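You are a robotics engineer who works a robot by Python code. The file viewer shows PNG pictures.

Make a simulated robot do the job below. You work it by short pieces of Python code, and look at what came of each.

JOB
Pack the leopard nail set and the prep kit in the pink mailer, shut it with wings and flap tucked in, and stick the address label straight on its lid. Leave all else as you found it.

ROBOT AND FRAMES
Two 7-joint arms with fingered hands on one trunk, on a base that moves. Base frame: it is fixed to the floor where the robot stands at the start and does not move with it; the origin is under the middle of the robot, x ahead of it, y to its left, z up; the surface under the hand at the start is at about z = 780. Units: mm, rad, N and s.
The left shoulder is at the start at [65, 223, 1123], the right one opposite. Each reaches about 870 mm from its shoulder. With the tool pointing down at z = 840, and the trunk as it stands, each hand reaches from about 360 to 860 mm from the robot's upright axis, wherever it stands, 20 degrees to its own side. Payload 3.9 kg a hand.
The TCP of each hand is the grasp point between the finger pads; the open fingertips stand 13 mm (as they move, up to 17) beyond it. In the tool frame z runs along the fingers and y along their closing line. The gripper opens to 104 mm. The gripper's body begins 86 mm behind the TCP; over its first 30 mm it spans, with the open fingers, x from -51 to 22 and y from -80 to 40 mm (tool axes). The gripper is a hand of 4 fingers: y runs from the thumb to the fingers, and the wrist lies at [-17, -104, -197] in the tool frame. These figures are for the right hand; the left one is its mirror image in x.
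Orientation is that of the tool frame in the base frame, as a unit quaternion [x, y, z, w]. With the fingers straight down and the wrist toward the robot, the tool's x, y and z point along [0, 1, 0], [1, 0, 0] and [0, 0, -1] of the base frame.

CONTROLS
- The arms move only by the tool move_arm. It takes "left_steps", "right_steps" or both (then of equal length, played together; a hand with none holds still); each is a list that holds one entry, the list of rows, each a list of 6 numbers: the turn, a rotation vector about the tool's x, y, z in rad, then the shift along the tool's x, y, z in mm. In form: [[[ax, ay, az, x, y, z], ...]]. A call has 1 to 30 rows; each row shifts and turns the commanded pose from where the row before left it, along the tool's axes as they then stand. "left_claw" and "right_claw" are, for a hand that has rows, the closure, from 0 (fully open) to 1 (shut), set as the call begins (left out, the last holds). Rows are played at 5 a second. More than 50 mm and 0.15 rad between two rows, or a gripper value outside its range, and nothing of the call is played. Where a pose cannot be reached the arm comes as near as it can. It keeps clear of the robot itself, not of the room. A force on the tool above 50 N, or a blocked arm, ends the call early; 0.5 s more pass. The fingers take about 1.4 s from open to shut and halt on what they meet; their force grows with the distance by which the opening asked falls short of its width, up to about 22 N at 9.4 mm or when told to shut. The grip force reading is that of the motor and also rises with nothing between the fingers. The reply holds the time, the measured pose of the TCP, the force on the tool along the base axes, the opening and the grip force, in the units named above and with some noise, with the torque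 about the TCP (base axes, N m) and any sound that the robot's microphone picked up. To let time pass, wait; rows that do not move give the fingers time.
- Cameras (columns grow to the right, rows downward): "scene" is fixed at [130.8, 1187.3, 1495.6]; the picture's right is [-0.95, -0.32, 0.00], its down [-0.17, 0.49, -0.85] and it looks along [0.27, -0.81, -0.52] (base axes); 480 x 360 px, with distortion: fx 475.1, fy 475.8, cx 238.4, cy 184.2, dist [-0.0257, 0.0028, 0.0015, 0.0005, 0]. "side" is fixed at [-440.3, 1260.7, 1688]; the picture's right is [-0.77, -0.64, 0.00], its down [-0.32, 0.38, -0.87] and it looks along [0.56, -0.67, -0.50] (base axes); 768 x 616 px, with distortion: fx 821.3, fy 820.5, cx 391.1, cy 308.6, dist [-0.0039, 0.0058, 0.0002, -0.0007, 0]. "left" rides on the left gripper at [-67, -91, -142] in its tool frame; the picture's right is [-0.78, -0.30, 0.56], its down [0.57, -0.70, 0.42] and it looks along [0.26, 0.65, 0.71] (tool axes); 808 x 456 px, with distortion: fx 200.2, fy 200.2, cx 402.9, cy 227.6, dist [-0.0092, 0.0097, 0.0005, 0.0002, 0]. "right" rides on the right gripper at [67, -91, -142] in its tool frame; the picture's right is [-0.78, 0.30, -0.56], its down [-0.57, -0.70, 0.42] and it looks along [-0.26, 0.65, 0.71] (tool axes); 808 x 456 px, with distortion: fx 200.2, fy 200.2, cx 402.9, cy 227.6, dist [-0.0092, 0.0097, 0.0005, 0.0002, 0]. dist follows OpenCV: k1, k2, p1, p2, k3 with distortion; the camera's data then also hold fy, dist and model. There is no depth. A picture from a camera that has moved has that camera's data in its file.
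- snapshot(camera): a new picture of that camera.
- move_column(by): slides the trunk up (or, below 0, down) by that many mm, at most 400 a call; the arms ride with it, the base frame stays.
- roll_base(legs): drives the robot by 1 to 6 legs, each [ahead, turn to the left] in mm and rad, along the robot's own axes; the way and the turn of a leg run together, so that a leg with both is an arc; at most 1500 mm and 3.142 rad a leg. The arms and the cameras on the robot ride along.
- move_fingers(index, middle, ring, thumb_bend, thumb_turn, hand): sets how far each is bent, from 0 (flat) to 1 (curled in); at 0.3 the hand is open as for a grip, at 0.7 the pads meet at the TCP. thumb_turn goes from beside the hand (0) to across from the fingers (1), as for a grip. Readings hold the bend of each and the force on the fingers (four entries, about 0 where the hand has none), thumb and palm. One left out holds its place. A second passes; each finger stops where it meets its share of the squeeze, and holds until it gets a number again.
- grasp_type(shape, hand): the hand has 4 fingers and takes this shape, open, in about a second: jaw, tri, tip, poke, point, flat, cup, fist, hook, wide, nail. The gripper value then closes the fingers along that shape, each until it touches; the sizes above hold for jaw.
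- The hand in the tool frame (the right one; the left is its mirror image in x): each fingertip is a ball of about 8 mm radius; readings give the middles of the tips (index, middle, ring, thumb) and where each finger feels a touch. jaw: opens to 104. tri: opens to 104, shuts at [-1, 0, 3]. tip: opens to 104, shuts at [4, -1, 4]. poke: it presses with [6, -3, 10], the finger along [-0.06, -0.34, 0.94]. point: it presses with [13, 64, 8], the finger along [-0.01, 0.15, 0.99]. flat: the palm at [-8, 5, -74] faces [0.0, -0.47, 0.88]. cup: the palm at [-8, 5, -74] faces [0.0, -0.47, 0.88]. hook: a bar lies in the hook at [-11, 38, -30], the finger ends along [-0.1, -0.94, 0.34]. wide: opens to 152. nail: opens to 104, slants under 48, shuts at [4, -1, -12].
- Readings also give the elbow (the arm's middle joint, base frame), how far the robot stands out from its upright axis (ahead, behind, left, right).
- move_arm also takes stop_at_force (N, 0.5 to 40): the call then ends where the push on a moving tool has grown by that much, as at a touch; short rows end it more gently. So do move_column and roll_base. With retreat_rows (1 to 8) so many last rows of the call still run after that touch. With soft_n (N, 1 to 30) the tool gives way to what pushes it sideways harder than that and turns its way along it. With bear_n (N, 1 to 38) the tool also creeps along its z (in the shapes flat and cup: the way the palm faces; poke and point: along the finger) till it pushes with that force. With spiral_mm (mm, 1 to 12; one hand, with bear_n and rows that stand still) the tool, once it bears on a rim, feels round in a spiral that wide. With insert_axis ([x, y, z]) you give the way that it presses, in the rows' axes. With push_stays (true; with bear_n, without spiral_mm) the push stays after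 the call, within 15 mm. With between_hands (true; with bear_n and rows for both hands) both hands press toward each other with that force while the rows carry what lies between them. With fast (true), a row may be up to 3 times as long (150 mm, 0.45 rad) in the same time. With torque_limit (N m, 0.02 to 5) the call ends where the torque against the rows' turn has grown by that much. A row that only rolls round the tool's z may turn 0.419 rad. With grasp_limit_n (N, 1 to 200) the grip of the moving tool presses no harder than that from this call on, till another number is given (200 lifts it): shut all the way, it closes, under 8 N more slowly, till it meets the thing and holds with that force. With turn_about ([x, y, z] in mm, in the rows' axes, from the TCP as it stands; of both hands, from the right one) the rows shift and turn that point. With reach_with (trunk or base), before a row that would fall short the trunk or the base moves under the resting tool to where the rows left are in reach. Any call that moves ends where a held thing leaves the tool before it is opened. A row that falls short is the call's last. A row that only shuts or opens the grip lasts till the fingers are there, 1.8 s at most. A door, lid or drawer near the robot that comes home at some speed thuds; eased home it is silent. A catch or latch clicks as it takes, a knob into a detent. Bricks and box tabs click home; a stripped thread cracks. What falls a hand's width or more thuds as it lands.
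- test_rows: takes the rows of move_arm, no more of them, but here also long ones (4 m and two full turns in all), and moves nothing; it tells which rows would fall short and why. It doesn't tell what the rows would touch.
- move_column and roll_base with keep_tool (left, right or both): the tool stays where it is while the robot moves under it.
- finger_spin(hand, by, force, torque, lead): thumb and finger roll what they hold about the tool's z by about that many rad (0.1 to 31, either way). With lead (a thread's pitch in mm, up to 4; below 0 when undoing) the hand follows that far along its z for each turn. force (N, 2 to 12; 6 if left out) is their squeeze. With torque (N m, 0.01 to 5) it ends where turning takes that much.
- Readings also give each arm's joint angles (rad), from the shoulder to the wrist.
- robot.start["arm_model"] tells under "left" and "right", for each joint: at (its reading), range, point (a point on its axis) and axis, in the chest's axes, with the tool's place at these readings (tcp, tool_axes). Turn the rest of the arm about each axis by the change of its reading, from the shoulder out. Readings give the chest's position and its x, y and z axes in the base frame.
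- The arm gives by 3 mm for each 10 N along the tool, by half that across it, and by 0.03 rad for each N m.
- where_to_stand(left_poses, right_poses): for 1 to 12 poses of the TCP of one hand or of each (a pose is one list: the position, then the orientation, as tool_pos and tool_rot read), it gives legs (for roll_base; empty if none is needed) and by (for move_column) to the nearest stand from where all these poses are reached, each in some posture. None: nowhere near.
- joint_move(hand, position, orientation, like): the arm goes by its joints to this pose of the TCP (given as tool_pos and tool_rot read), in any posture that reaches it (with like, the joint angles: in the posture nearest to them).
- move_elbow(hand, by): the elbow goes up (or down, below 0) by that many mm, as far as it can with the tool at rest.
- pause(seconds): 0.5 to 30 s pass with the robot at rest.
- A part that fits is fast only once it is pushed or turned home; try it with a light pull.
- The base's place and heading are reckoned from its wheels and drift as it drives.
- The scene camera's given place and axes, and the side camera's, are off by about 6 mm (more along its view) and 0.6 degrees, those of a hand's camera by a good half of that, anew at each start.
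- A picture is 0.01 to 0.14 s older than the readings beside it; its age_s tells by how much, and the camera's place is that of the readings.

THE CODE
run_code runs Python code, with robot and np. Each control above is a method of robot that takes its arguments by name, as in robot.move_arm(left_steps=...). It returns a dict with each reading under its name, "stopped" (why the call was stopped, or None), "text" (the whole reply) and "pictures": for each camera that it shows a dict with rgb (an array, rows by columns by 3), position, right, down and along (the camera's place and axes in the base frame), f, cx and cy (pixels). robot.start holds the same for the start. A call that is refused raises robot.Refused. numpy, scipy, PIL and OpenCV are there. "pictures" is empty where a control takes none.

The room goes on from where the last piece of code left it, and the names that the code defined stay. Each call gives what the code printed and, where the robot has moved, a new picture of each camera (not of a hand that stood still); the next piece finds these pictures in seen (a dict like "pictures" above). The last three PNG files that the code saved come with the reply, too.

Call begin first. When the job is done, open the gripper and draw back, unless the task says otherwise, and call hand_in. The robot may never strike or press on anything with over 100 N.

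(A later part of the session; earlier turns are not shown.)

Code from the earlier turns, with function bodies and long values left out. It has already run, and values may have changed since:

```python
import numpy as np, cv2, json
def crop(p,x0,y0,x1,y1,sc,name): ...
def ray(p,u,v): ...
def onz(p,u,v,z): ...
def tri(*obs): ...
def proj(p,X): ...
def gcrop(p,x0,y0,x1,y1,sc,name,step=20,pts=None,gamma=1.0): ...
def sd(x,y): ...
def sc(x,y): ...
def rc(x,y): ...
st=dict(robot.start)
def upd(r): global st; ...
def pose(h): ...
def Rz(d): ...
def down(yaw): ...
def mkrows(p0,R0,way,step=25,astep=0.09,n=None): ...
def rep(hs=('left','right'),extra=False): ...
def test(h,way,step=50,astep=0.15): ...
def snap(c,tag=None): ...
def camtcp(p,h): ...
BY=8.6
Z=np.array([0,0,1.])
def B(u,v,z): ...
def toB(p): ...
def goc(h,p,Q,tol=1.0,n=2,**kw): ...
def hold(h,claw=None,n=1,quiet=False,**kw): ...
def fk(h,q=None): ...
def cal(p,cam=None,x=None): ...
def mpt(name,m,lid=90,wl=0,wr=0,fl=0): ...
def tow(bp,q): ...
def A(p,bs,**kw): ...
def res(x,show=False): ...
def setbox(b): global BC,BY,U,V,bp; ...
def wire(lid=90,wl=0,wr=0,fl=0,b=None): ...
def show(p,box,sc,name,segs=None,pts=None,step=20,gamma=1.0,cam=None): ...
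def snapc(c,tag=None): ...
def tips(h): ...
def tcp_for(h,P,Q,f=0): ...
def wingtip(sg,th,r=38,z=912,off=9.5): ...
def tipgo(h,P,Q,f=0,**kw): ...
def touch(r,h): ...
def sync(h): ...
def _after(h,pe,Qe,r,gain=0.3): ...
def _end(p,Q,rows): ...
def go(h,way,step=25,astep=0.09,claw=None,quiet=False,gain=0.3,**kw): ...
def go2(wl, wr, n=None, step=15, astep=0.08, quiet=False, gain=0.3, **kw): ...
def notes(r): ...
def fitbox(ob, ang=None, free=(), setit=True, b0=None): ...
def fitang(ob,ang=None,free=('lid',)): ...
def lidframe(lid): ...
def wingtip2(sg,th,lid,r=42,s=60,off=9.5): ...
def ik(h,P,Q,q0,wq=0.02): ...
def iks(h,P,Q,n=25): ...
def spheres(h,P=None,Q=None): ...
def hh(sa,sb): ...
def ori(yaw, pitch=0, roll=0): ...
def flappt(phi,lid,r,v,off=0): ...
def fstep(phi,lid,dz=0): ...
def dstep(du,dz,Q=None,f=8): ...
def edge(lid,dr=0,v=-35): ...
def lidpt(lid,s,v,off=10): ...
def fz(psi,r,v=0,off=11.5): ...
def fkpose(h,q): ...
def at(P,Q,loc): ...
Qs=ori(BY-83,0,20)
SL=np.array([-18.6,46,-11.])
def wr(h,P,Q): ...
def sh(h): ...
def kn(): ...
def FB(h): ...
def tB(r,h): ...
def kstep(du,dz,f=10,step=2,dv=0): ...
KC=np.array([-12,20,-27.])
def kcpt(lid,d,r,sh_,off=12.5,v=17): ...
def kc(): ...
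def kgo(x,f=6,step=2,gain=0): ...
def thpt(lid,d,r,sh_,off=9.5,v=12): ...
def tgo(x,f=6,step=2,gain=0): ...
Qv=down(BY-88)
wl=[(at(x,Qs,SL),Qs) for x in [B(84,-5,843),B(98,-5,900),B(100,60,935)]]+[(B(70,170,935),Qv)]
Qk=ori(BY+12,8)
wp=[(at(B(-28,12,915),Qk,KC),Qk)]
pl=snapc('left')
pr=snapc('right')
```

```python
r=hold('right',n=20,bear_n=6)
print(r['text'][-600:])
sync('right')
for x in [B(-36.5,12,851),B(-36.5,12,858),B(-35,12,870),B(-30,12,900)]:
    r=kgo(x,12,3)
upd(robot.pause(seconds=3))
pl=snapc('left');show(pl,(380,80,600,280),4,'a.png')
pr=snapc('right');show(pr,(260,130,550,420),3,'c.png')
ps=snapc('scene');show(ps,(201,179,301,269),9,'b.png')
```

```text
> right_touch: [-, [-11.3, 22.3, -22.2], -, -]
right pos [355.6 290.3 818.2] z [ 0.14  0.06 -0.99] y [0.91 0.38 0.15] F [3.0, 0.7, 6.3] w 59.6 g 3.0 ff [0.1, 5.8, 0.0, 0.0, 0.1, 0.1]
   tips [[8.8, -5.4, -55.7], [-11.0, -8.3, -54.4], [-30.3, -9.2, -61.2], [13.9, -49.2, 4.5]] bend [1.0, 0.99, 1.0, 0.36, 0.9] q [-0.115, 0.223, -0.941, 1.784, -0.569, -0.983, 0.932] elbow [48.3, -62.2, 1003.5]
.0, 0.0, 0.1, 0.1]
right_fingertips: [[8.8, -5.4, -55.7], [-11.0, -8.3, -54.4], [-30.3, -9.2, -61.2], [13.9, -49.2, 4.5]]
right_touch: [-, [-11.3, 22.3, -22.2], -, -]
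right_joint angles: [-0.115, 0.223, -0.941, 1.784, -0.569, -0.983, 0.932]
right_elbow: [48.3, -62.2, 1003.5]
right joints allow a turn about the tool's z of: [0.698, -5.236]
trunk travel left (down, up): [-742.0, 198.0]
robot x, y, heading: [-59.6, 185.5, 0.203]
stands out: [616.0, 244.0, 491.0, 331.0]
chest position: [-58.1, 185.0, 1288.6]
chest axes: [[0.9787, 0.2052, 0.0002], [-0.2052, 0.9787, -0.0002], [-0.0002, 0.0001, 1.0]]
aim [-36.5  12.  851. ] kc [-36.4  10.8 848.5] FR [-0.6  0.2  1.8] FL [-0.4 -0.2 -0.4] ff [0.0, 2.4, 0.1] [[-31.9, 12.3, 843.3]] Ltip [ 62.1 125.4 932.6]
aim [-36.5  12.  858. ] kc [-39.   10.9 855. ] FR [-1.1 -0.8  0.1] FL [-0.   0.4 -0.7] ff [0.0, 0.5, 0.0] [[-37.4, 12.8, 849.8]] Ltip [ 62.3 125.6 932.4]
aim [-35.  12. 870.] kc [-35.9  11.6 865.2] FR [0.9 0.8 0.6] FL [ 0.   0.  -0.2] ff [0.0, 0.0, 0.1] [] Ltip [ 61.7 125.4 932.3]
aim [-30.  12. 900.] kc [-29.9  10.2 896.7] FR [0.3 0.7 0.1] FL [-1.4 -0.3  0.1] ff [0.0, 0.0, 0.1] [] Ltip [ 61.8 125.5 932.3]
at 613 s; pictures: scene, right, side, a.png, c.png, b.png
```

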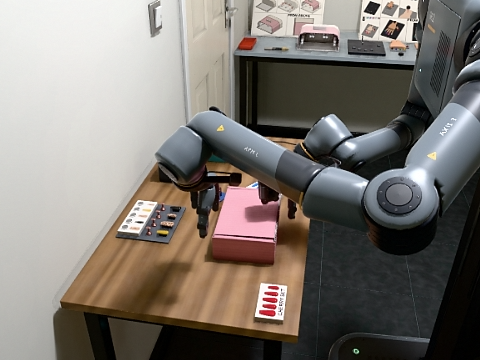

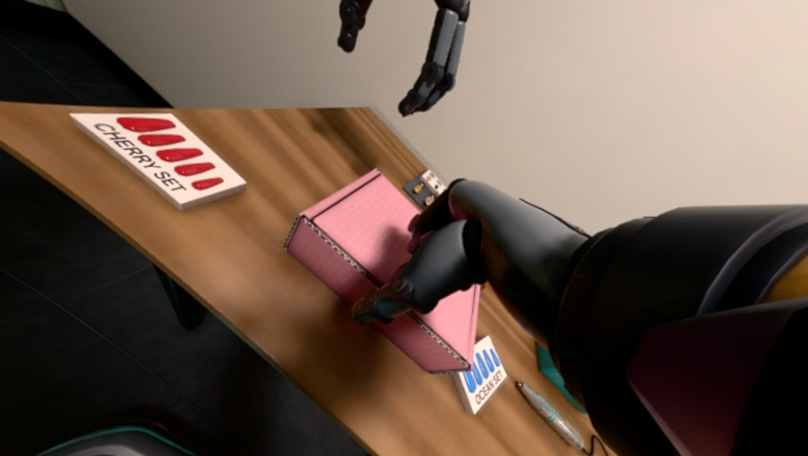

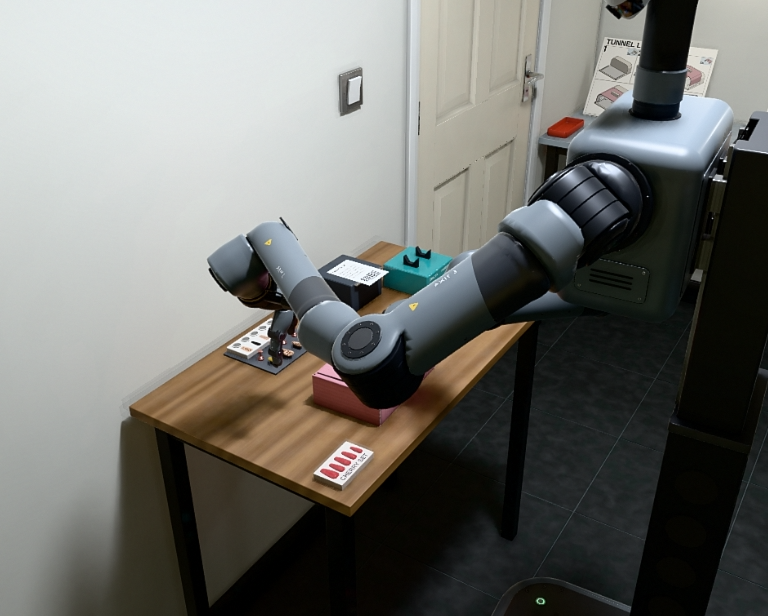

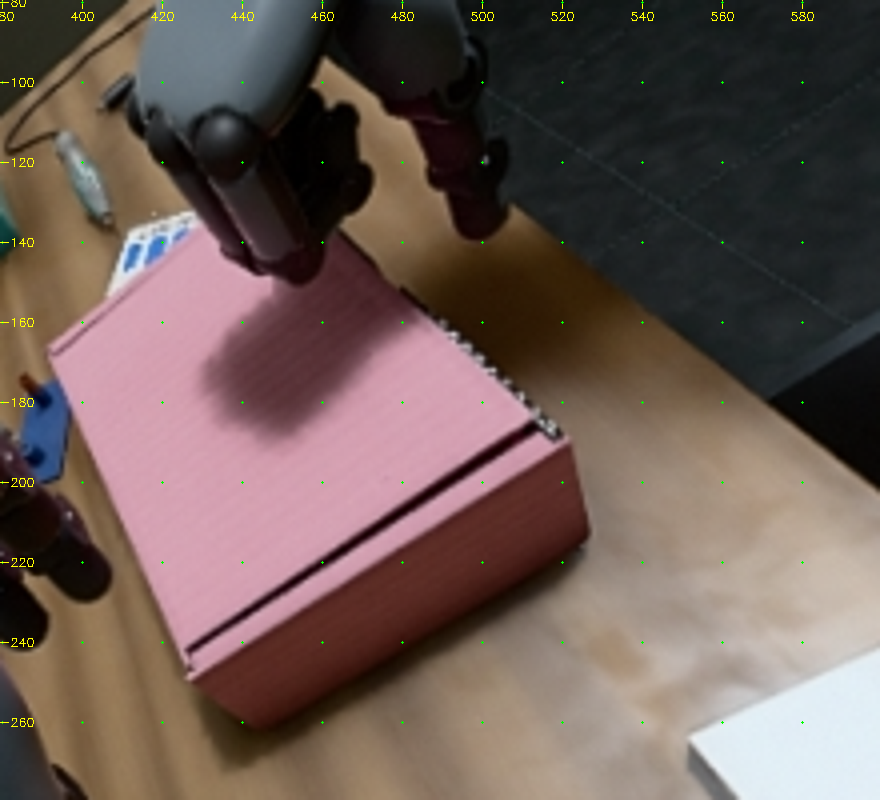

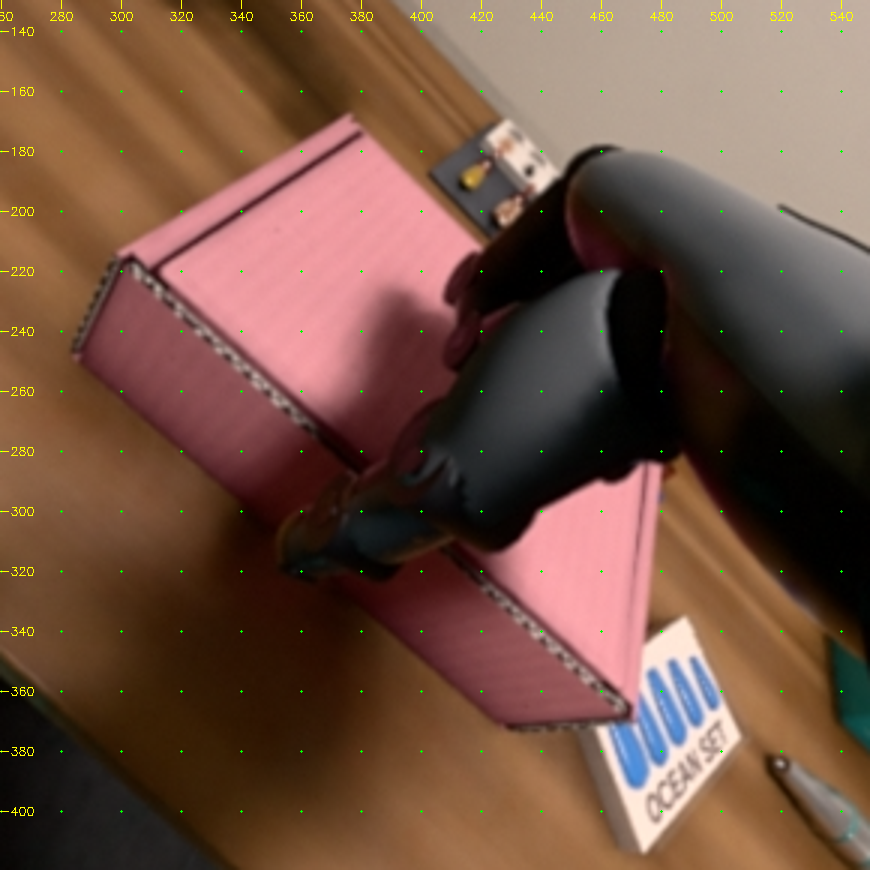

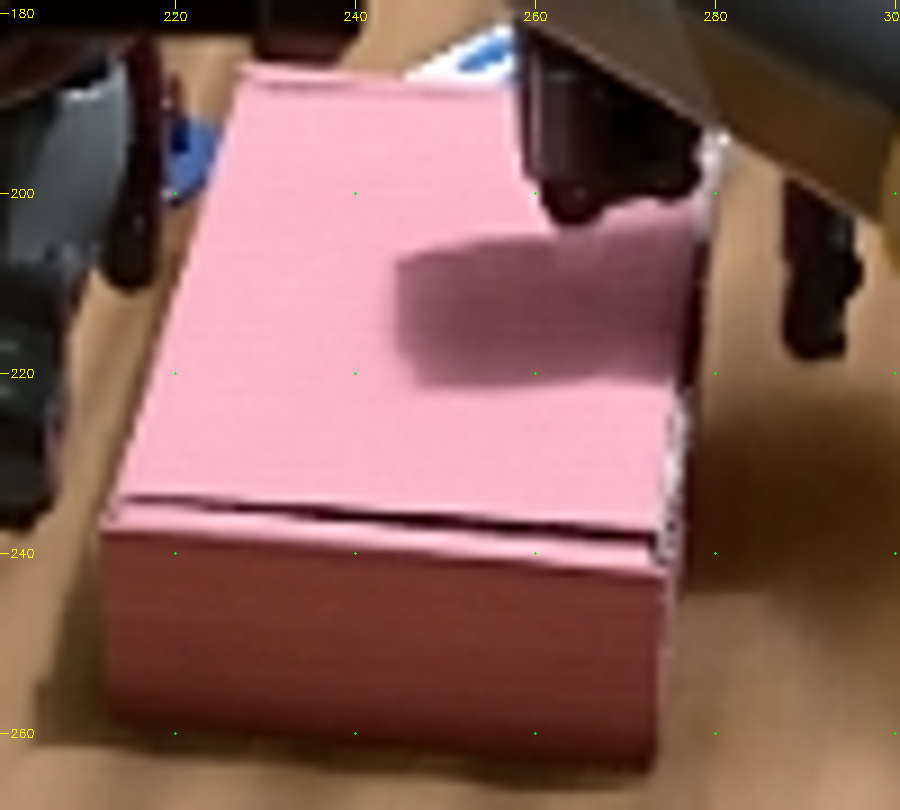

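```python
Q1=ori(BY+10,5)
w1=[(B(-20,0,950),Q1)]
w2=[(np.array([520,70,950.]),down(15))]
test('right',w1+w2)
r=go('right',w1,step=20,quiet=True)
r=upd(robot.grasp_type(shape='tip',hand='right'))
print(st['right_fingertips'])
```

```text
every row is in reach
right fingertips at the last pose, as now bent (base frame): [[511.0, 76.0, 1005.0], [515.0, 57.0, 1005.0], [518.0, 39.0, 1010.0], [468.0, 71.0, 945.0]]
[[11.7, 53.9, 5.3], [-11.3, -4.4, -47.7], [-29.5, -6.4, -53.7], [0.1, -59.8, 1.1]]
at 615 s; pictures: scene, right, side
```

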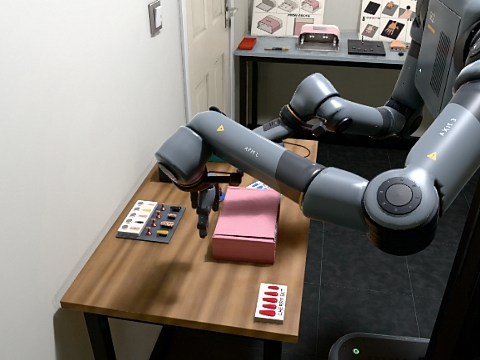

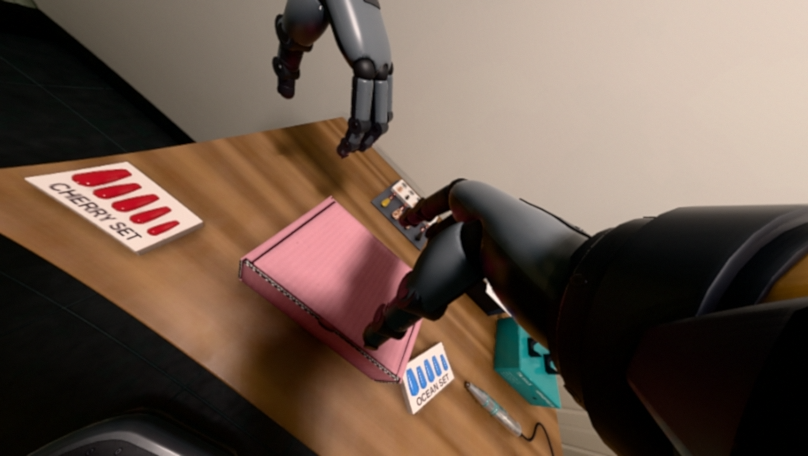

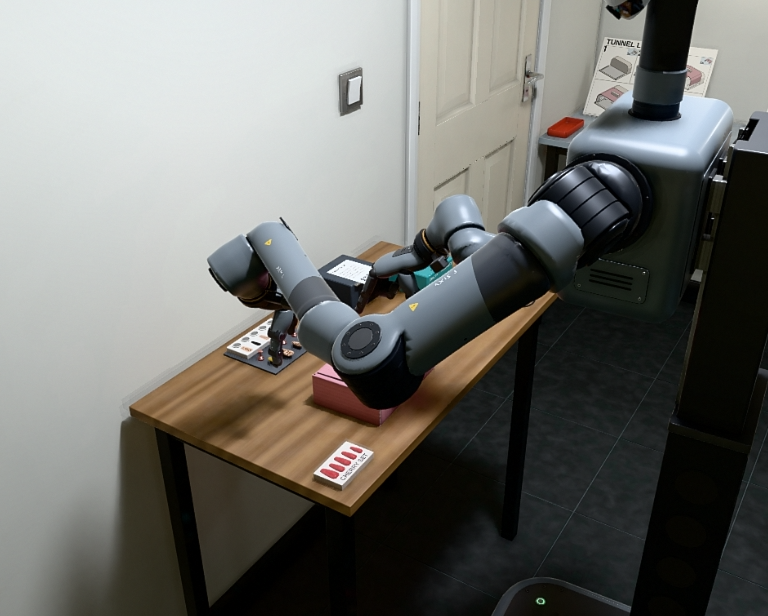

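```python
sync('right')
w2=[(np.array([520,60,960.]),down(20)),(np.array([620,-40,925.]),down(25))]
test('right',w2)
r=go('right',w2,step=25)
upd(robot.pause(seconds=0.6))
pA=snapc('right')
c=proj(cal(pA),np.array([665,60,851.]))[0];print(c)
show(pA,(int(c[0])-90,int(c[1])-80,int(c[0])+90,int(c[1])+80),6,'a.png')
pd=snapc('side');show(pd,(305,240,405,320),10,'b.png')
```

```text
every row is in reach
right fingertips at the last pose, as now bent (base frame): [[662.0, -7.0, 919.0], [619.0, -52.0, 972.0], [625.0, -71.0, 979.0], [564.0, -66.0, 924.0]]
right pos [619.8 -40.4 924.8] z [-0.01 -0.   -1.  ] y [ 0.91  0.42 -0.01] F [0.1, 0.0, 0.2] w 96.6 g 0.0 ff [0.1, 0.1, 0.0, 0.0, 0.0, 0.1]
[348.15956592 198.73688921]
at 620 s; pictures: scene, right, side, a.png, b.png
```

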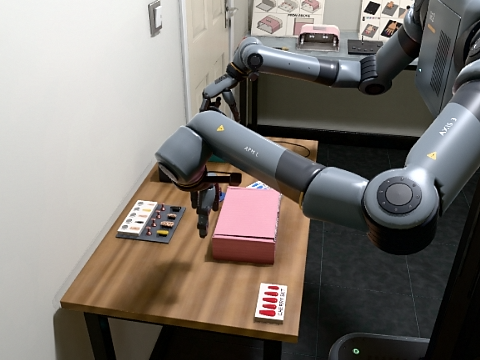

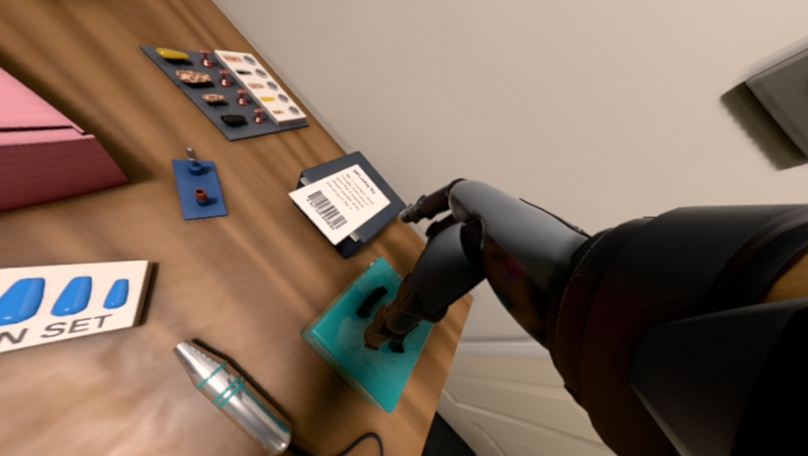

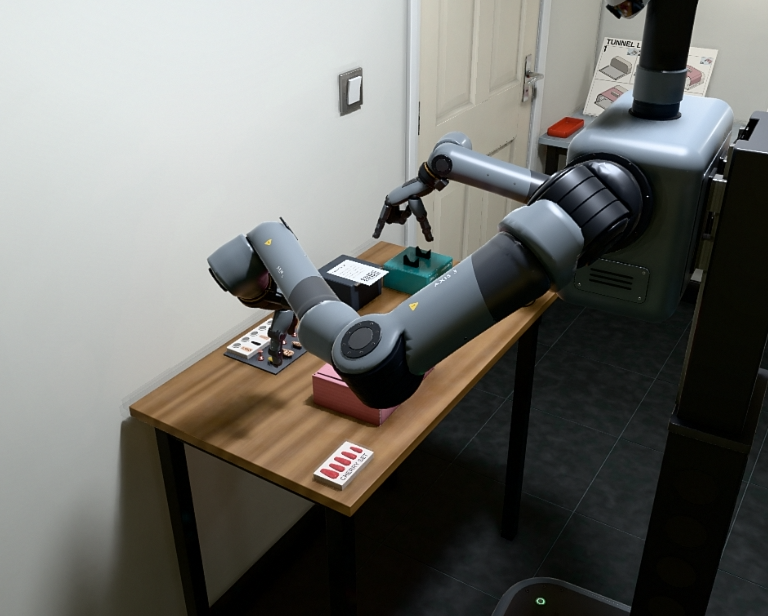

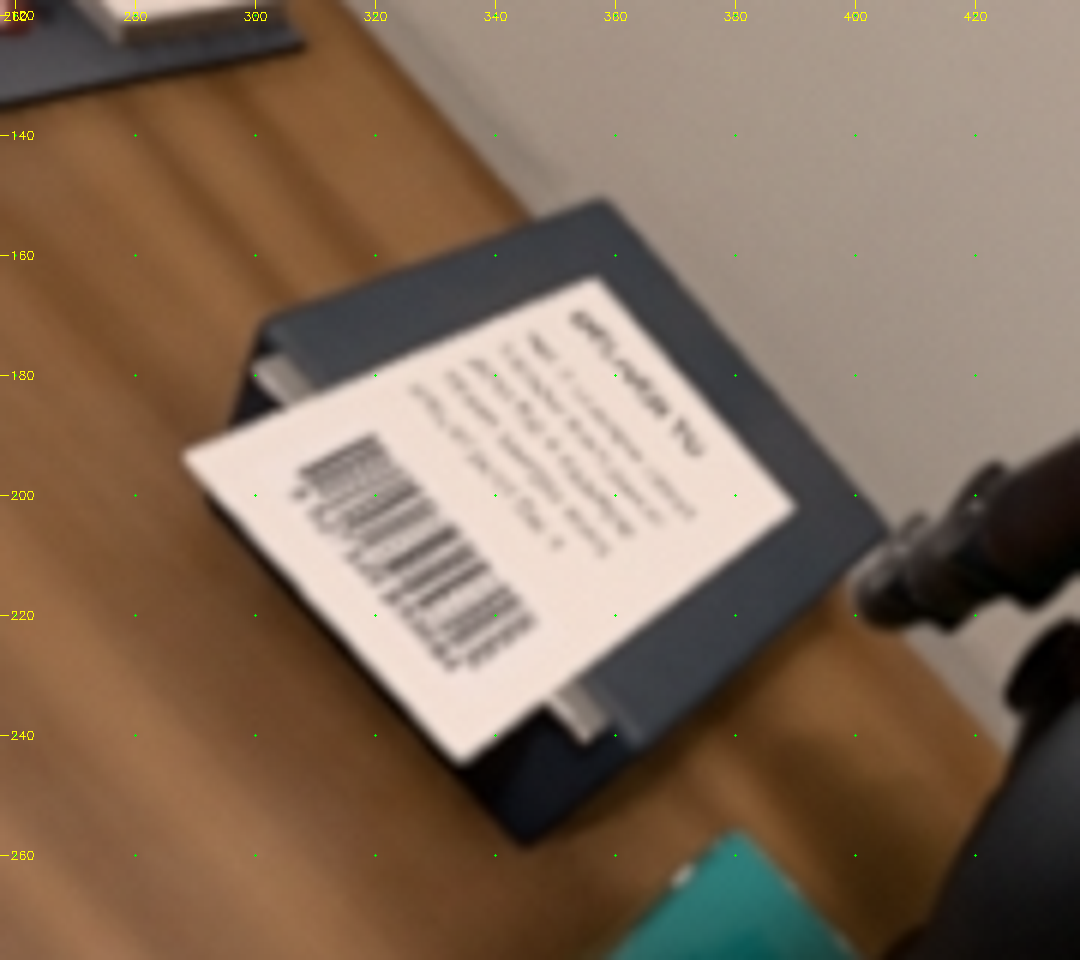

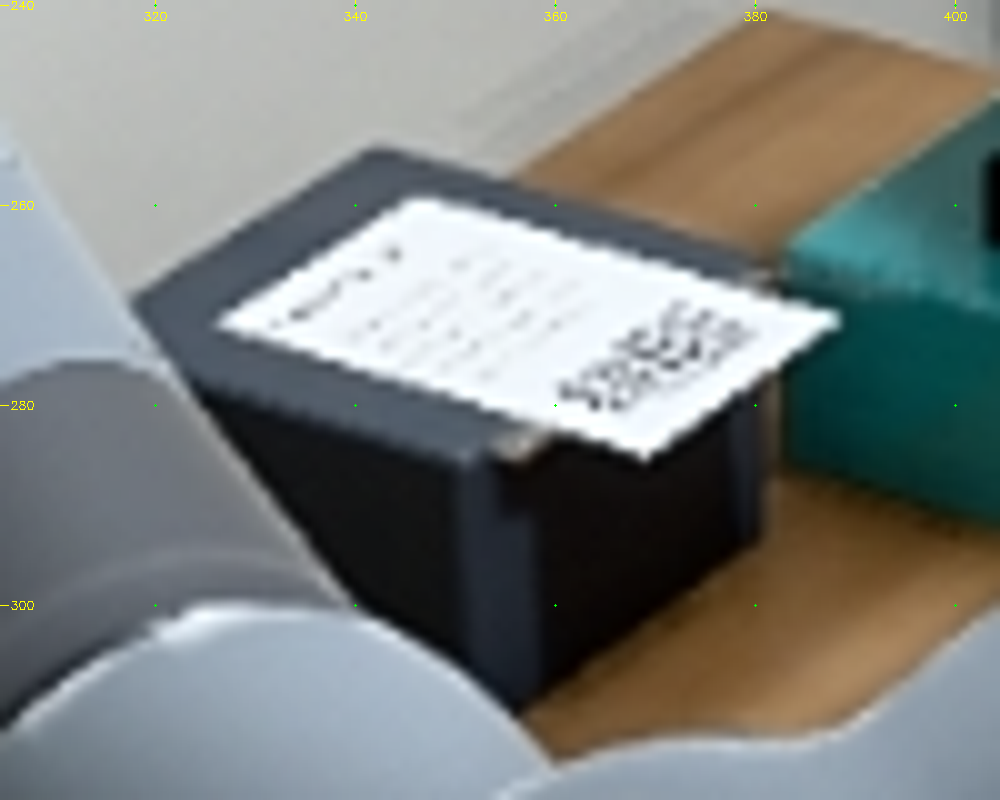

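```python
LA=dict(nL=(288,193.7),nR=(334.3,245.3),fR=(390.3,202.3),fL=(356.8,163.5))
LS=dict(nL=(369.3,285.7),nR=(389,271.2),fR=(346.3,259),fL=(325.8,271.6))
Q2=ori(20,25)
w2=[(np.array([560,-30,925.]),down(22)),(np.array([560,-25,860.]),Q2)]
test('right',w2)
pl=snapc('left');show(pl,(310,130,390,200),10,'b.png')
```

```text
every row is in reach
right fingertips at the last pose, as now bent (base frame): [[604.0, 4.0, 882.0], [540.0, -44.0, 900.0], [541.0, -64.0, 906.0], [507.0, -44.0, 834.0]]
at 623 s; pictures: scene, side, b.png
```

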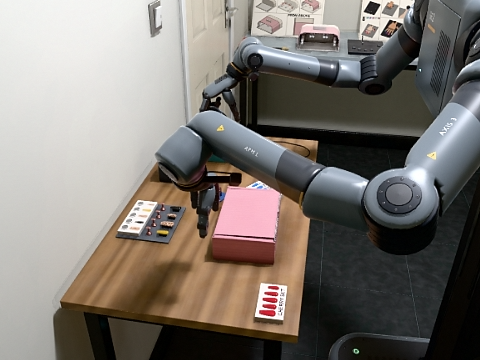

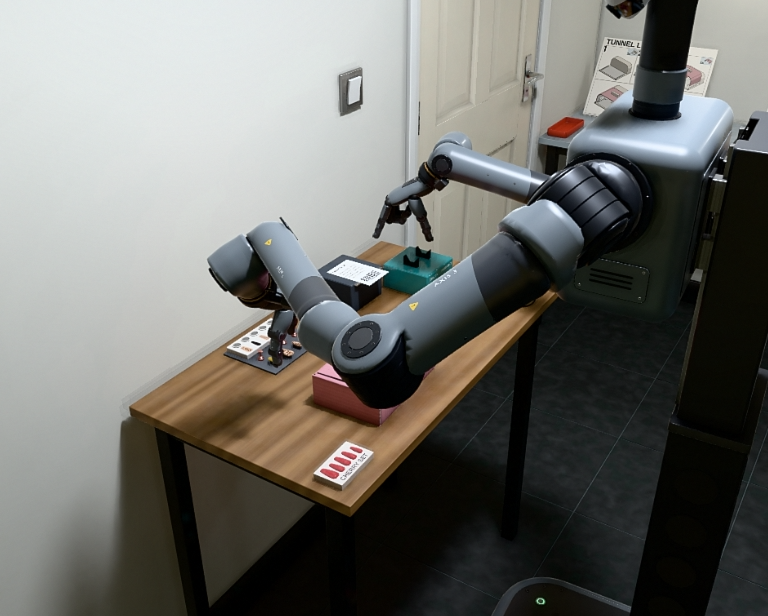

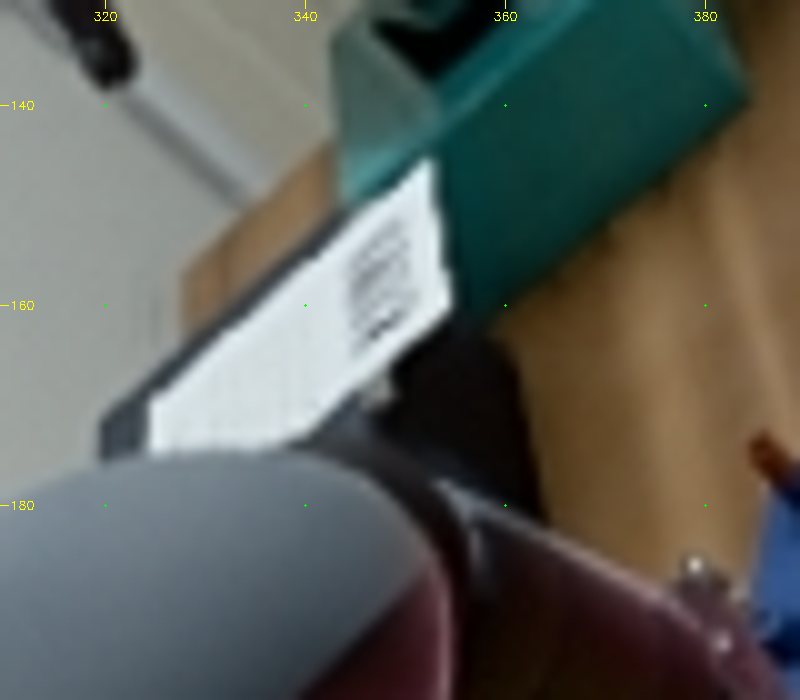

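```python
Q2=ori(15,28)
w2=[(np.array([550,-30,925.]),down(22)),(np.array([535,-20,870.]),Q2)]
test('right',w2)
r=go('right',w2,step=15)
upd(robot.pause(seconds=0.6))
pB=snapc('right')
c=proj(cal(pB),np.array([665,60,851.]))[0];print(c)
show(pB,(int(c[0])-70,int(c[1])-50,int(c[0])+70,int(c[1])+80),8,'a.png',gamma=0.7)
for k in LA: print(k,tri((cal(pA),*LA[k]),(cal(pd),*LS[k])))
```

```text
every row is in reach
right fingertips at the last pose, as now bent (base frame): [[581.0, 5.0, 894.0], [511.0, -38.0, 909.0], [510.0, -58.0, 914.0], [482.0, -34.0, 841.0]]
right pos [533.3 -20.6 871.2] z [ 0.45  0.12 -0.88] y [0.86 0.23 0.47] F [0.6, -0.6, -0.9] w 96.7 g 0.0 ff [0.0, 0.0, 0.0, 0.0, 0.0, 0.0]
[371.84637282 199.34493661]
nL (array([602.1,  91.4, 849.5]), [0.1, 0.1])
nR (array([611.5,  14.2, 851.4]), [0.1, 0.1])
fR (array([726.1,  30.4, 851.1]), [0.1, 0.1])
fL (array([716.5, 107.3, 851.3]), [0.6, 0.6])
at 628 s; pictures: scene, right, side, a.png
```

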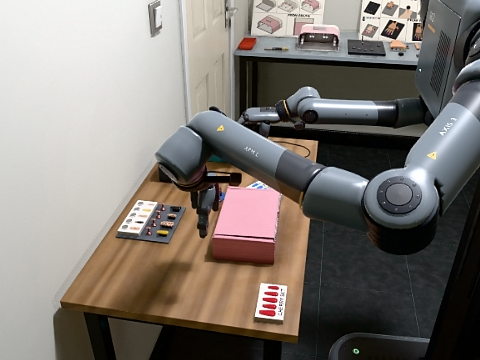

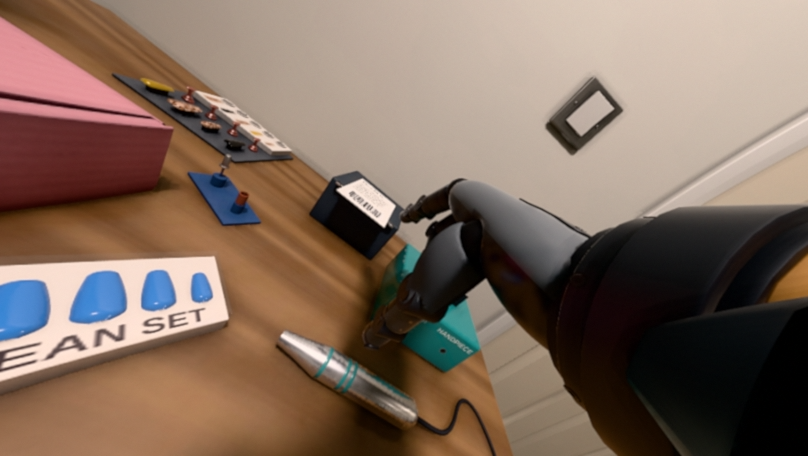

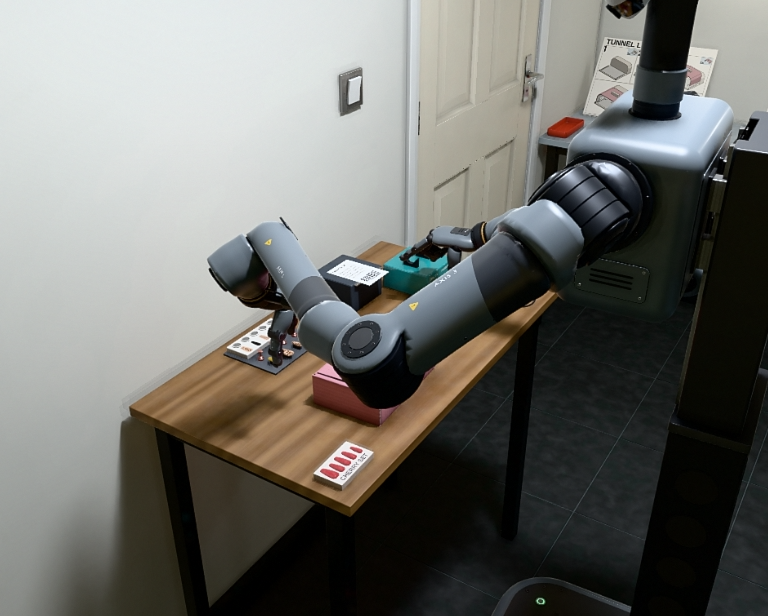

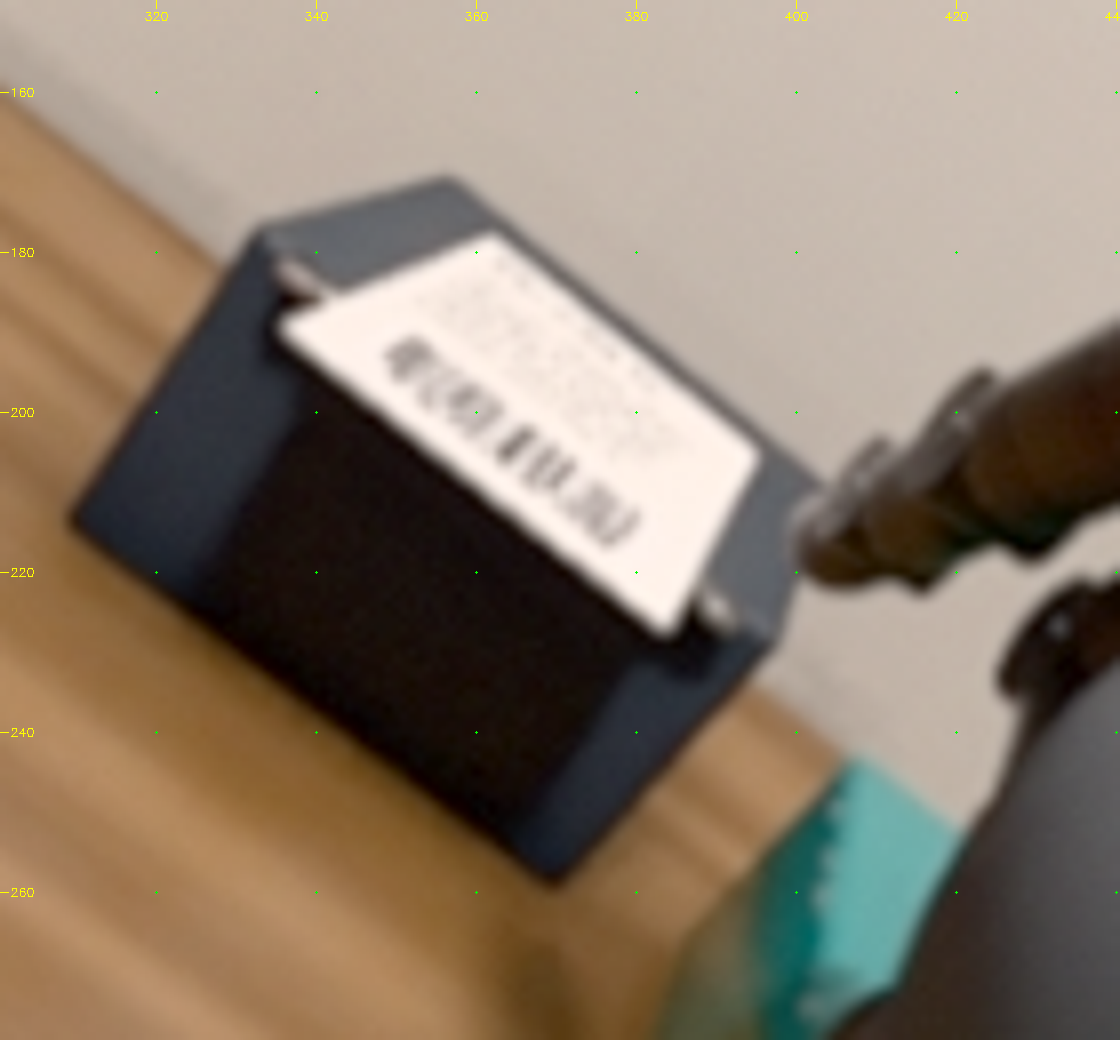

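```python
LB=dict(nL=(335,189.2),nR=(383.8,228.6),fR=(395.8,205.6),fL=(362.2,177.3))
Lc={}
for k in LA:
    Lc[k],e=tri((cal(pA),*LA[k]),(cal(pd),*LS[k]),(cal(pB),*LB[k]));print(k,Lc[k],e,tri((cal(pA),*LA[k]),(cal(pB),*LB[k])))
ax=(Lc['fL']+Lc['fR']-Lc['nL']-Lc['nR'])/2;ay=(Lc['nL']+Lc['fL']-Lc['nR']-Lc['fR'])/2
print('len',np.linalg.norm(ax),'wid',np.linalg.norm(ay),np.degrees(np.arctan2(ax[1],ax[0])),np.degrees(np.arctan2(-ay[0],ay[1])))
LYAW=np.degrees(np.arctan2(ax[1],ax[0]));LO=(Lc['nL']+Lc['nR'])/2
LU=np.array([np.cos(np.radians(LYAW)),np.sin(np.radians(LYAW)),0]);LV=np.cross(Z,LU)
def toL(P): d=np.array(P)-LO; return np.array([d@LU,d@LV,P[2]]).round(1)
def Lp(a,b,z): return np.r_[(LO+a*LU+b*LV)[:2],z]
for n,uv in dict(pfL=(358.3,150.3),pnL=(301.3,170.7),pnR=(364,242.5),pfR=(406,206),barL=(299.3,178.7),barR=(355,241.3)).items(): print(n,toL(onz(cal(pA),*uv,850)))
print('pbL',toL(onz(cal(pB),309,213.5,780)),'pbR',toL(onz(cal(pB),369.5,259.5,780)))
print('drill tip',toL(onz(cal(pA),178,345,790)),'drill end',toL(onz(cal(pA),280,440,792)),toL(onz(cal(pB),281,338,790)),toL(onz(cal(pB),408,414,792)))
print('teal',toL(onz(cal(pA),303,333,780)),toL(onz(cal(pA),380,256,830)),toL(onz(cal(pA),312,328,830)),toL(onz(cal(pA),392,412,830)))
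print('bit holder',[toL(onz(cal(pA),*uv,783)) for uv in [(172,160),(213,162),(228,215),(184,219)]])
print('ocean',[toL(onz(cal(pA),*uv,792)) for uv in [(148,261),(134,326)]])
print('box',[toL(B(u,v,841)) for u,v in [(74,-106),(-68,-106),(74,114)]])
```

```text
nL [602.   91.6 850.1] [0.4, 0.5, 0.7] (array([601.7,  91.3, 850.8]), [0.4, 0.4])
nR [611.6  14.1 850.9] [0.1, 0.5, 0.5] (array([611.9,  14.2, 850.3]), [0.1, 0.1])
fR [726.1  30.3 851.2] [0.2, 0.2, 0.3] (array([725.3,  30.1, 851.7]), [0.1, 0.1])
fL [716.3 107.4 851.7] [0.8, 0.4, 0.5] (array([714.5, 106.6, 852.6]), [0.4, 0.4])
len 115.51736882391326 wid 77.90637008614893 7.961750891008098 7.152382584448446
pfL [139.2  58.  850. ]
pnL [ 34.   58.7 850. ]
pnR [ 32.  -58.8 850. ]
pfR [138.1 -59.  850. ]
barL [ 24.3  50.1 850. ]
barR [ 23.5 -50.4 850. ]
pbL [ 32.4  57.9 780. ] pbR [ 30.8 -56.7 780. ]
drill tip [-138.8  -19.6  790. ] drill end [-137.2 -143.7  792. ] [-140.1  -20.9  790. ] [-139.7 -142.1  792. ]
teal [-69.  -91.6 780. ] [ 49.6 -87.8 830. ] [-67.7 -89.  830. ] [ -68.  -210.9  830. ]
bit holder [array([-43.3, 160.2, 783. ]), array([-12.2, 146.3, 783. ]), array([-41.5,  74.3, 783. ]), array([-74.3,  88.8, 783. ])]
ocean [array([-115.1,   58.4,  792. ]), array([-146.4,   13.3,  792. ])]
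box [array([-82.4, 147.7, 841. ]), array([-224.2,  140.8,  841. ]), array([-93.1, 367.4, 841. ])]
at 628 s; pictures: none, as the robot has not moved
```

```python
print([(j['range']) for j in robot.start['arm_model']['right']['joints']] if 'joints' in robot.start['arm_model']['right'] else robot.start['arm_model']['right'])
print(st['right_joint angles'],st['right_elbow'])
LYAW=7.6;LU=np.array([np.cos(np.radians(LYAW)),np.sin(np.radians(LYAW)),0]);LV=np.cross(Z,LU)
Qp=ori(LYAW,60)
test('right',[(Lp(-60,0,900),ori(LYAW,45)),(Lp(-40,0,856),Qp),(Lp(12,0,853),Qp)])
```

```text
{'at': [1.664, 0.65991, -1.16483, 1.69768, -1.99805, 1.57132, -1.77971], 'range': [[-1.15192, 2.96706], [-0.40143, 2.56563], [-2.56563, 2.56563], [0.03491, 2.51327], [-2.86234, 2.86234], [-2.00713, 2.00713], [-3.00197, 3.00197]], 'point': [[69.8, -153.7, 0.1], [90.3, -216.6, 21.5], [171.1, -243.6, 37.8], [368.2, -278.3, 80.2], [414.9, -177.2, 100.0], [405.1, 62.3, 92.9], [438.2, 62.3, 48.9]], 'axis': [[0.0, -0.9554, 0.2954], [0.0933, -0.2941, -0.9512], [0.9318, -0.3108, 0.1875], [-0.2242, -0.0867, 0.9707], [0.1652, 0.9782, 0.1256], [-0.7812, 0.2075, -0.5887], [0.6019, 0.0003, -0.7986]], 'slides': [False, False, False, False, False, False, False], 'tcp': [509.5, 79.2, -103.7], 'tool_axes': [[-0.0001, 1.0, 0.0003], [1.0, 0.0001, 0.0001], [0.0001, 0.0003, -1.0]]}
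[-0.295, 0.298, -0.072, 1.902, 0.229, -0.457, 0.051] [14.6, -112.5, 1017.8]
every row is in reach
right fingertips at the last pose, as now bent (base frame): [[648.0, 71.0, 900.0], [578.0, 38.0, 871.0], [572.0, 18.0, 873.0], [589.0, 51.0, 799.0]]
at 630 s; pictures: scene, side
```

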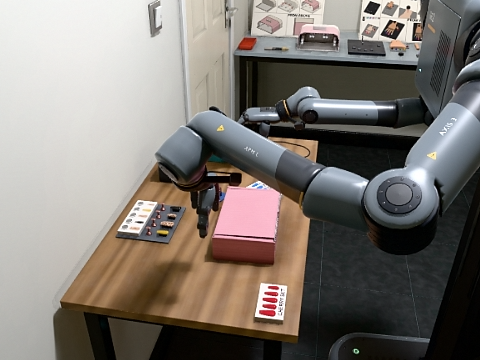

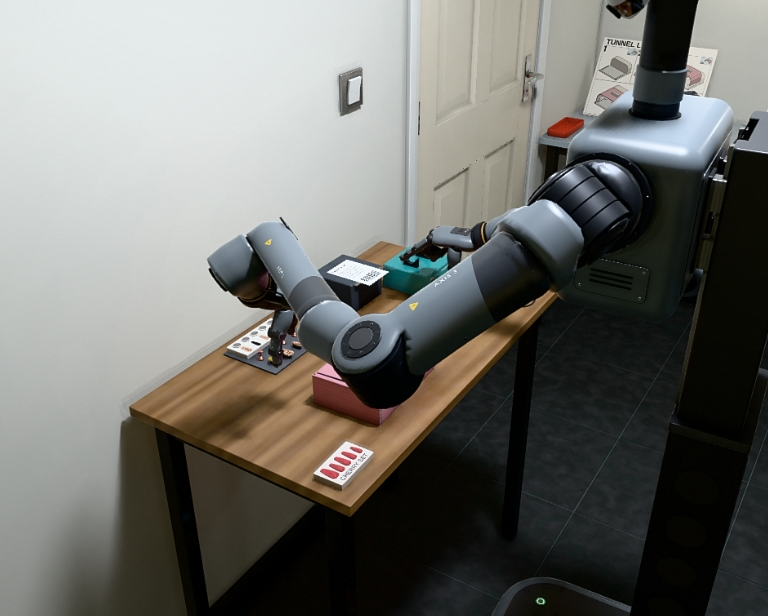

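```python
q=np.array(st['right_joint angles'])
seq=[(Lp(-70,-30,890),ori(LYAW+4,38)),(Lp(-60,0,890),ori(LYAW,48)),(Lp(-40,0,860),Qp),(Lp(12,0,853),Qp),(Lp(-30,0,900),Qp),(Lp(-100,0,940),Qp),(B(-20,-120,940),ori(BY,60)),(B(-45,0,940),ori(BY,60)),(B(-45,0,890),ori(BY,62)),(B(-45,0,868),ori(BY,72))]
for P,Q in seq:
    q,e=ik('right',P,Q,q);pts=fk('right',q)[0]
    print(P.round(),q.round(2),round(e,3),'elbow',pts[3].round(),'j5',pts[4].round(),'wr',pts[5].round(),pts[6].round(),np.linalg.norm(wr('right',P,Q)-sh('right')).round())
test('right',seq)
```

```text
[541.  14. 890.] [-0.31  0.07 -0.06  1.88  0.08 -0.28 -0.02] 0.0 elbow [  -2.  -48. 1006.] j5 [106. -29. 978.] wr [346. -43. 981.] [398. -33. 966.] 427.0
[547.  45. 890.] [-0.3  -0.14 -0.04  1.78  0.01 -0.02 -0.15] 0.0 elbow [  -6.   12. 1007.] j5 [ 99.  30. 970.] wr [335.  -0. 944.] [390.   7. 939.] 447.0
[567.  48. 860.] [-0.19 -0.07 -0.04  1.47  0.09  0.41 -0.16] 0.0 elbow [  27.   -4. 1001.] j5 [121.  18. 942.] wr [349.   1. 868.] [403.   9. 875.] 516.0
[619.  54. 853.] [-0.   -0.05  0.01  1.28  0.14  0.43 -0.19] 0.0 elbow [  81.   -0. 1001.] j5 [174.  21. 940.] wr [400.   8. 861.] [455.  16. 868.] 553.0
[577.  49. 900.] [-0.2  -0.09 -0.03  1.6   0.07  0.29 -0.16] 0.0 elbow [2.400e+01 1.000e+00 1.001e+03] j5 [124.  22. 955.] wr [359.   3. 908.] [413.  10. 915.] 490.0
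[508.  40. 940.] [-0.46 -0.1  -0.13  1.91  0.01  0.22 -0.13] 0.0 elbow [ -51.   -3. 1018.] j5 [ 53.  17. 978.] wr [289.  -6. 948.] [344.   1. 955.] 416.0
[415. 156. 940.] [-0.77 -0.26 -0.47  1.97 -0.1   0.35 -0.32] 0.0 elbow [-123.   48. 1065.] j5 [ -30.   89. 1016.] wr [200.  98. 948.] [253. 109. 955.] 390.0
[368. 270. 940.] [-0.91 -0.4  -0.73  1.84 -0.06  0.49 -0.62] 0.0 elbow [-138.   96. 1098.] j5 [ -59.  158. 1047.] wr [153. 212. 948.] [206. 222. 955.] 424.0
[368. 270. 890.] [-0.76 -0.37 -0.62  1.64  0.    0.65 -0.59] 0.0 elbow [-114.   83. 1073.] j5 [ -45.  147. 1010.] wr [153. 212. 890.] [206. 222. 899.] 472.0
[368. 270. 868.] [-0.57 -0.31 -0.56  1.38  0.05  0.96 -0.55] 0.0 elbow [ -76.   65. 1043.] j5 [-21. 131. 969.] wr [156. 212. 829.] [207. 222. 847.] 525.0
every row is in reach
right fingertips at the last pose, as now bent (base frame): [[385.0, 285.0, 921.0], [325.0, 250.0, 877.0], [320.0, 230.0, 877.0], [350.0, 266.0, 810.0]]
at 633 s; pictures: scene, side
```

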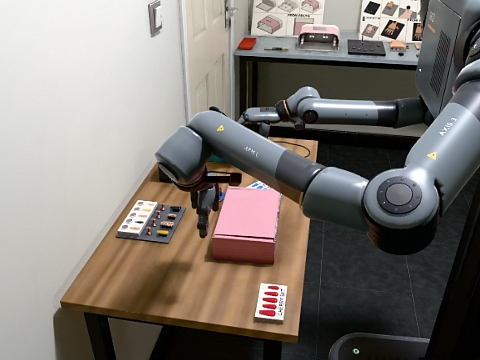

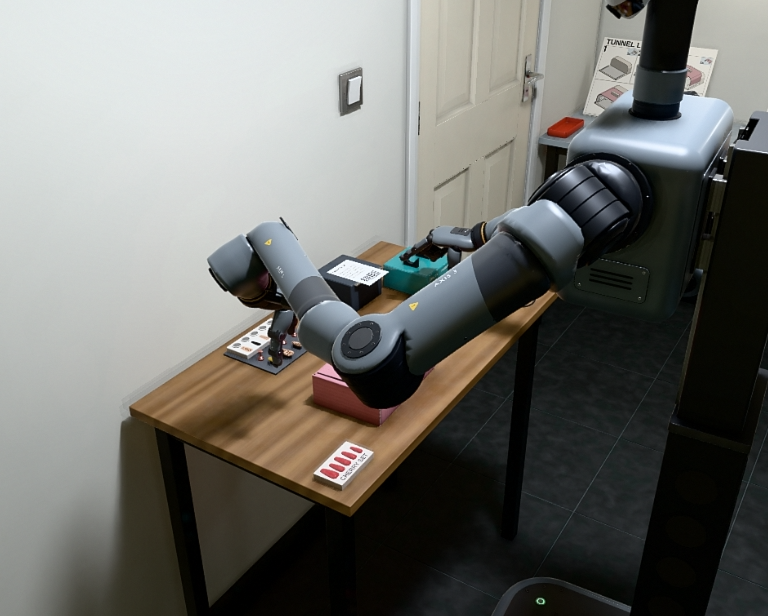

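```python
r=go('right',[(Lp(-75,-40,900),ori(LYAW+5,33))],step=15,quiet=True)
r=upd(robot.grasp_type(shape='tri',hand='right'))
hold('right',claw=1.0,n=10,grasp_limit_n=12)
hold('right',claw=0.72,n=6)
sync('right')
r=go('right',[(Lp(-65,-10,900),ori(LYAW,48)),(Lp(-55,0,895),Qp)],step=10,astep=0.05)
print(st['right_joint angles'],st['right_elbow'])
print([toL(t) for t in tips('right')])
```

```text
right pos [536.4   1.5 898.7] z [ 0.53  0.12 -0.84] y [0.82 0.19 0.54] F [-0.1, 0.8, -0.2] w 0.0 g 12.6 ff [0.0, 0.0, 0.0, 0.1, 0.1, 0.0]
   tips [[7.1, 4.0, 3.8], [-10.8, 1.9, 2.0], [-30.4, -4.1, -63.5], [0.7, -4.5, 2.0]] bend [0.71, 0.72, 1.0, 0.7, 1.0] q [-0.309, 0.19, -0.086, 1.948, 0.072, -0.414, 0.101] elbow [5.7, -82.5, 1009.9]
right pos [536.4   1.5 898.7] z [ 0.53  0.12 -0.84] y [0.82 0.19 0.54] F [-0.7, -0.7, 0.5] w 27.9 g 0.0 ff [0.0, 0.0, 0.0, 0.1, 0.0, 0.0]
   tips [[9.7, 22.8, 4.7], [-11.3, 22.2, 4.6], [-30.2, -6.5, -54.2], [-0.4, -23.0, 3.3]] bend [0.58, 0.59, 0.95, 0.6, 1.0] q [-0.309, 0.19, -0.086, 1.948, 0.072, -0.414, 0.101] elbow [5.7, -82.5, 1009.9]
right pos [551.6  46.2 895.2] z [ 0.86  0.11 -0.5 ] y [0.5  0.06 0.86] F [0.8, 0.5, -0.2] w 27.9 g 0.1 ff [0.1, 0.0, 0.0, 0.1, 0.1, 0.0]
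[-0.278, -0.106, -0.056, 1.648, 0.052, 0.305, -0.155] [-0.3, 2.3, 1004.9]
[array([-40. ,  10.2, 912.6]), array([-40.5, -10.8, 912. ]), array([-105.9,  -29.3,  916.8]), array([-6.430e+01,  5.000e-01,  8.737e+02])]
at 647 s; pictures: scene, right, side
```

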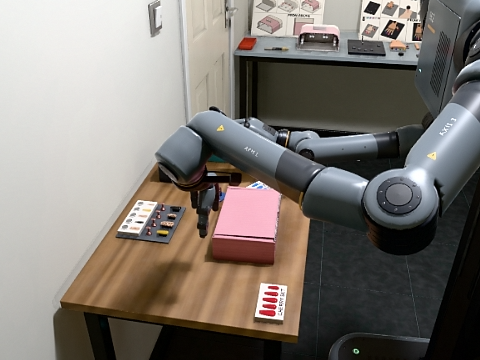

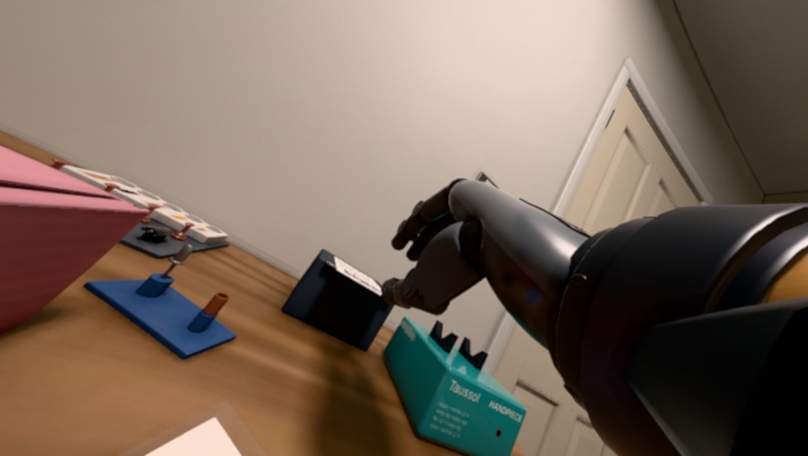

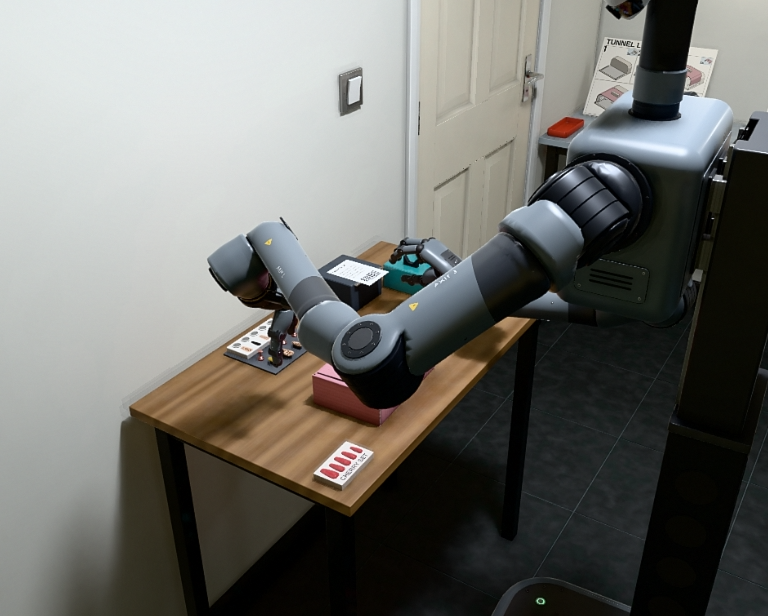

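```python
r=go('right',[(Lp(-35,0,856),Qp)],step=8,stop_at_force=5)
hold('right',n=3,quiet=True)
print([toL(t) for t in tips('right')],st['right_joint angles'])
pC=snapc('right')
lab=[(Lc[a],Lc[b]) for a,b in [('nL','nR'),('nR','fR'),('fR','fL'),('fL','nL')]]
show(pC,(300,190,470,350),6,'a.png',segs=lab,gamma=0.7)
pd=snapc('side');show(pd,(320,225,480,325),6,'b.png',gamma=0.8)
```

```text
right pos [572.4  47.9 856.2] z [ 0.86  0.11 -0.5 ] y [0.5  0.06 0.86] F [-0.1, -0.7, 0.1] w 27.9 g 0.1 ff [0.1, 0.1, 0.0, 0.0, 0.0, 0.0]
[array([-19.4,   9.3, 873.8]), array([-19.8, -11.7, 873.2]), array([-85.1, -30.5, 878. ]), array([-4.370e+01, -6.000e-01,  8.349e+02])] [-0.176, -0.026, -0.077, 1.47, 0.232, 0.4, -0.257]
at 650 s; pictures: scene, right, side, a.png, b.png
```

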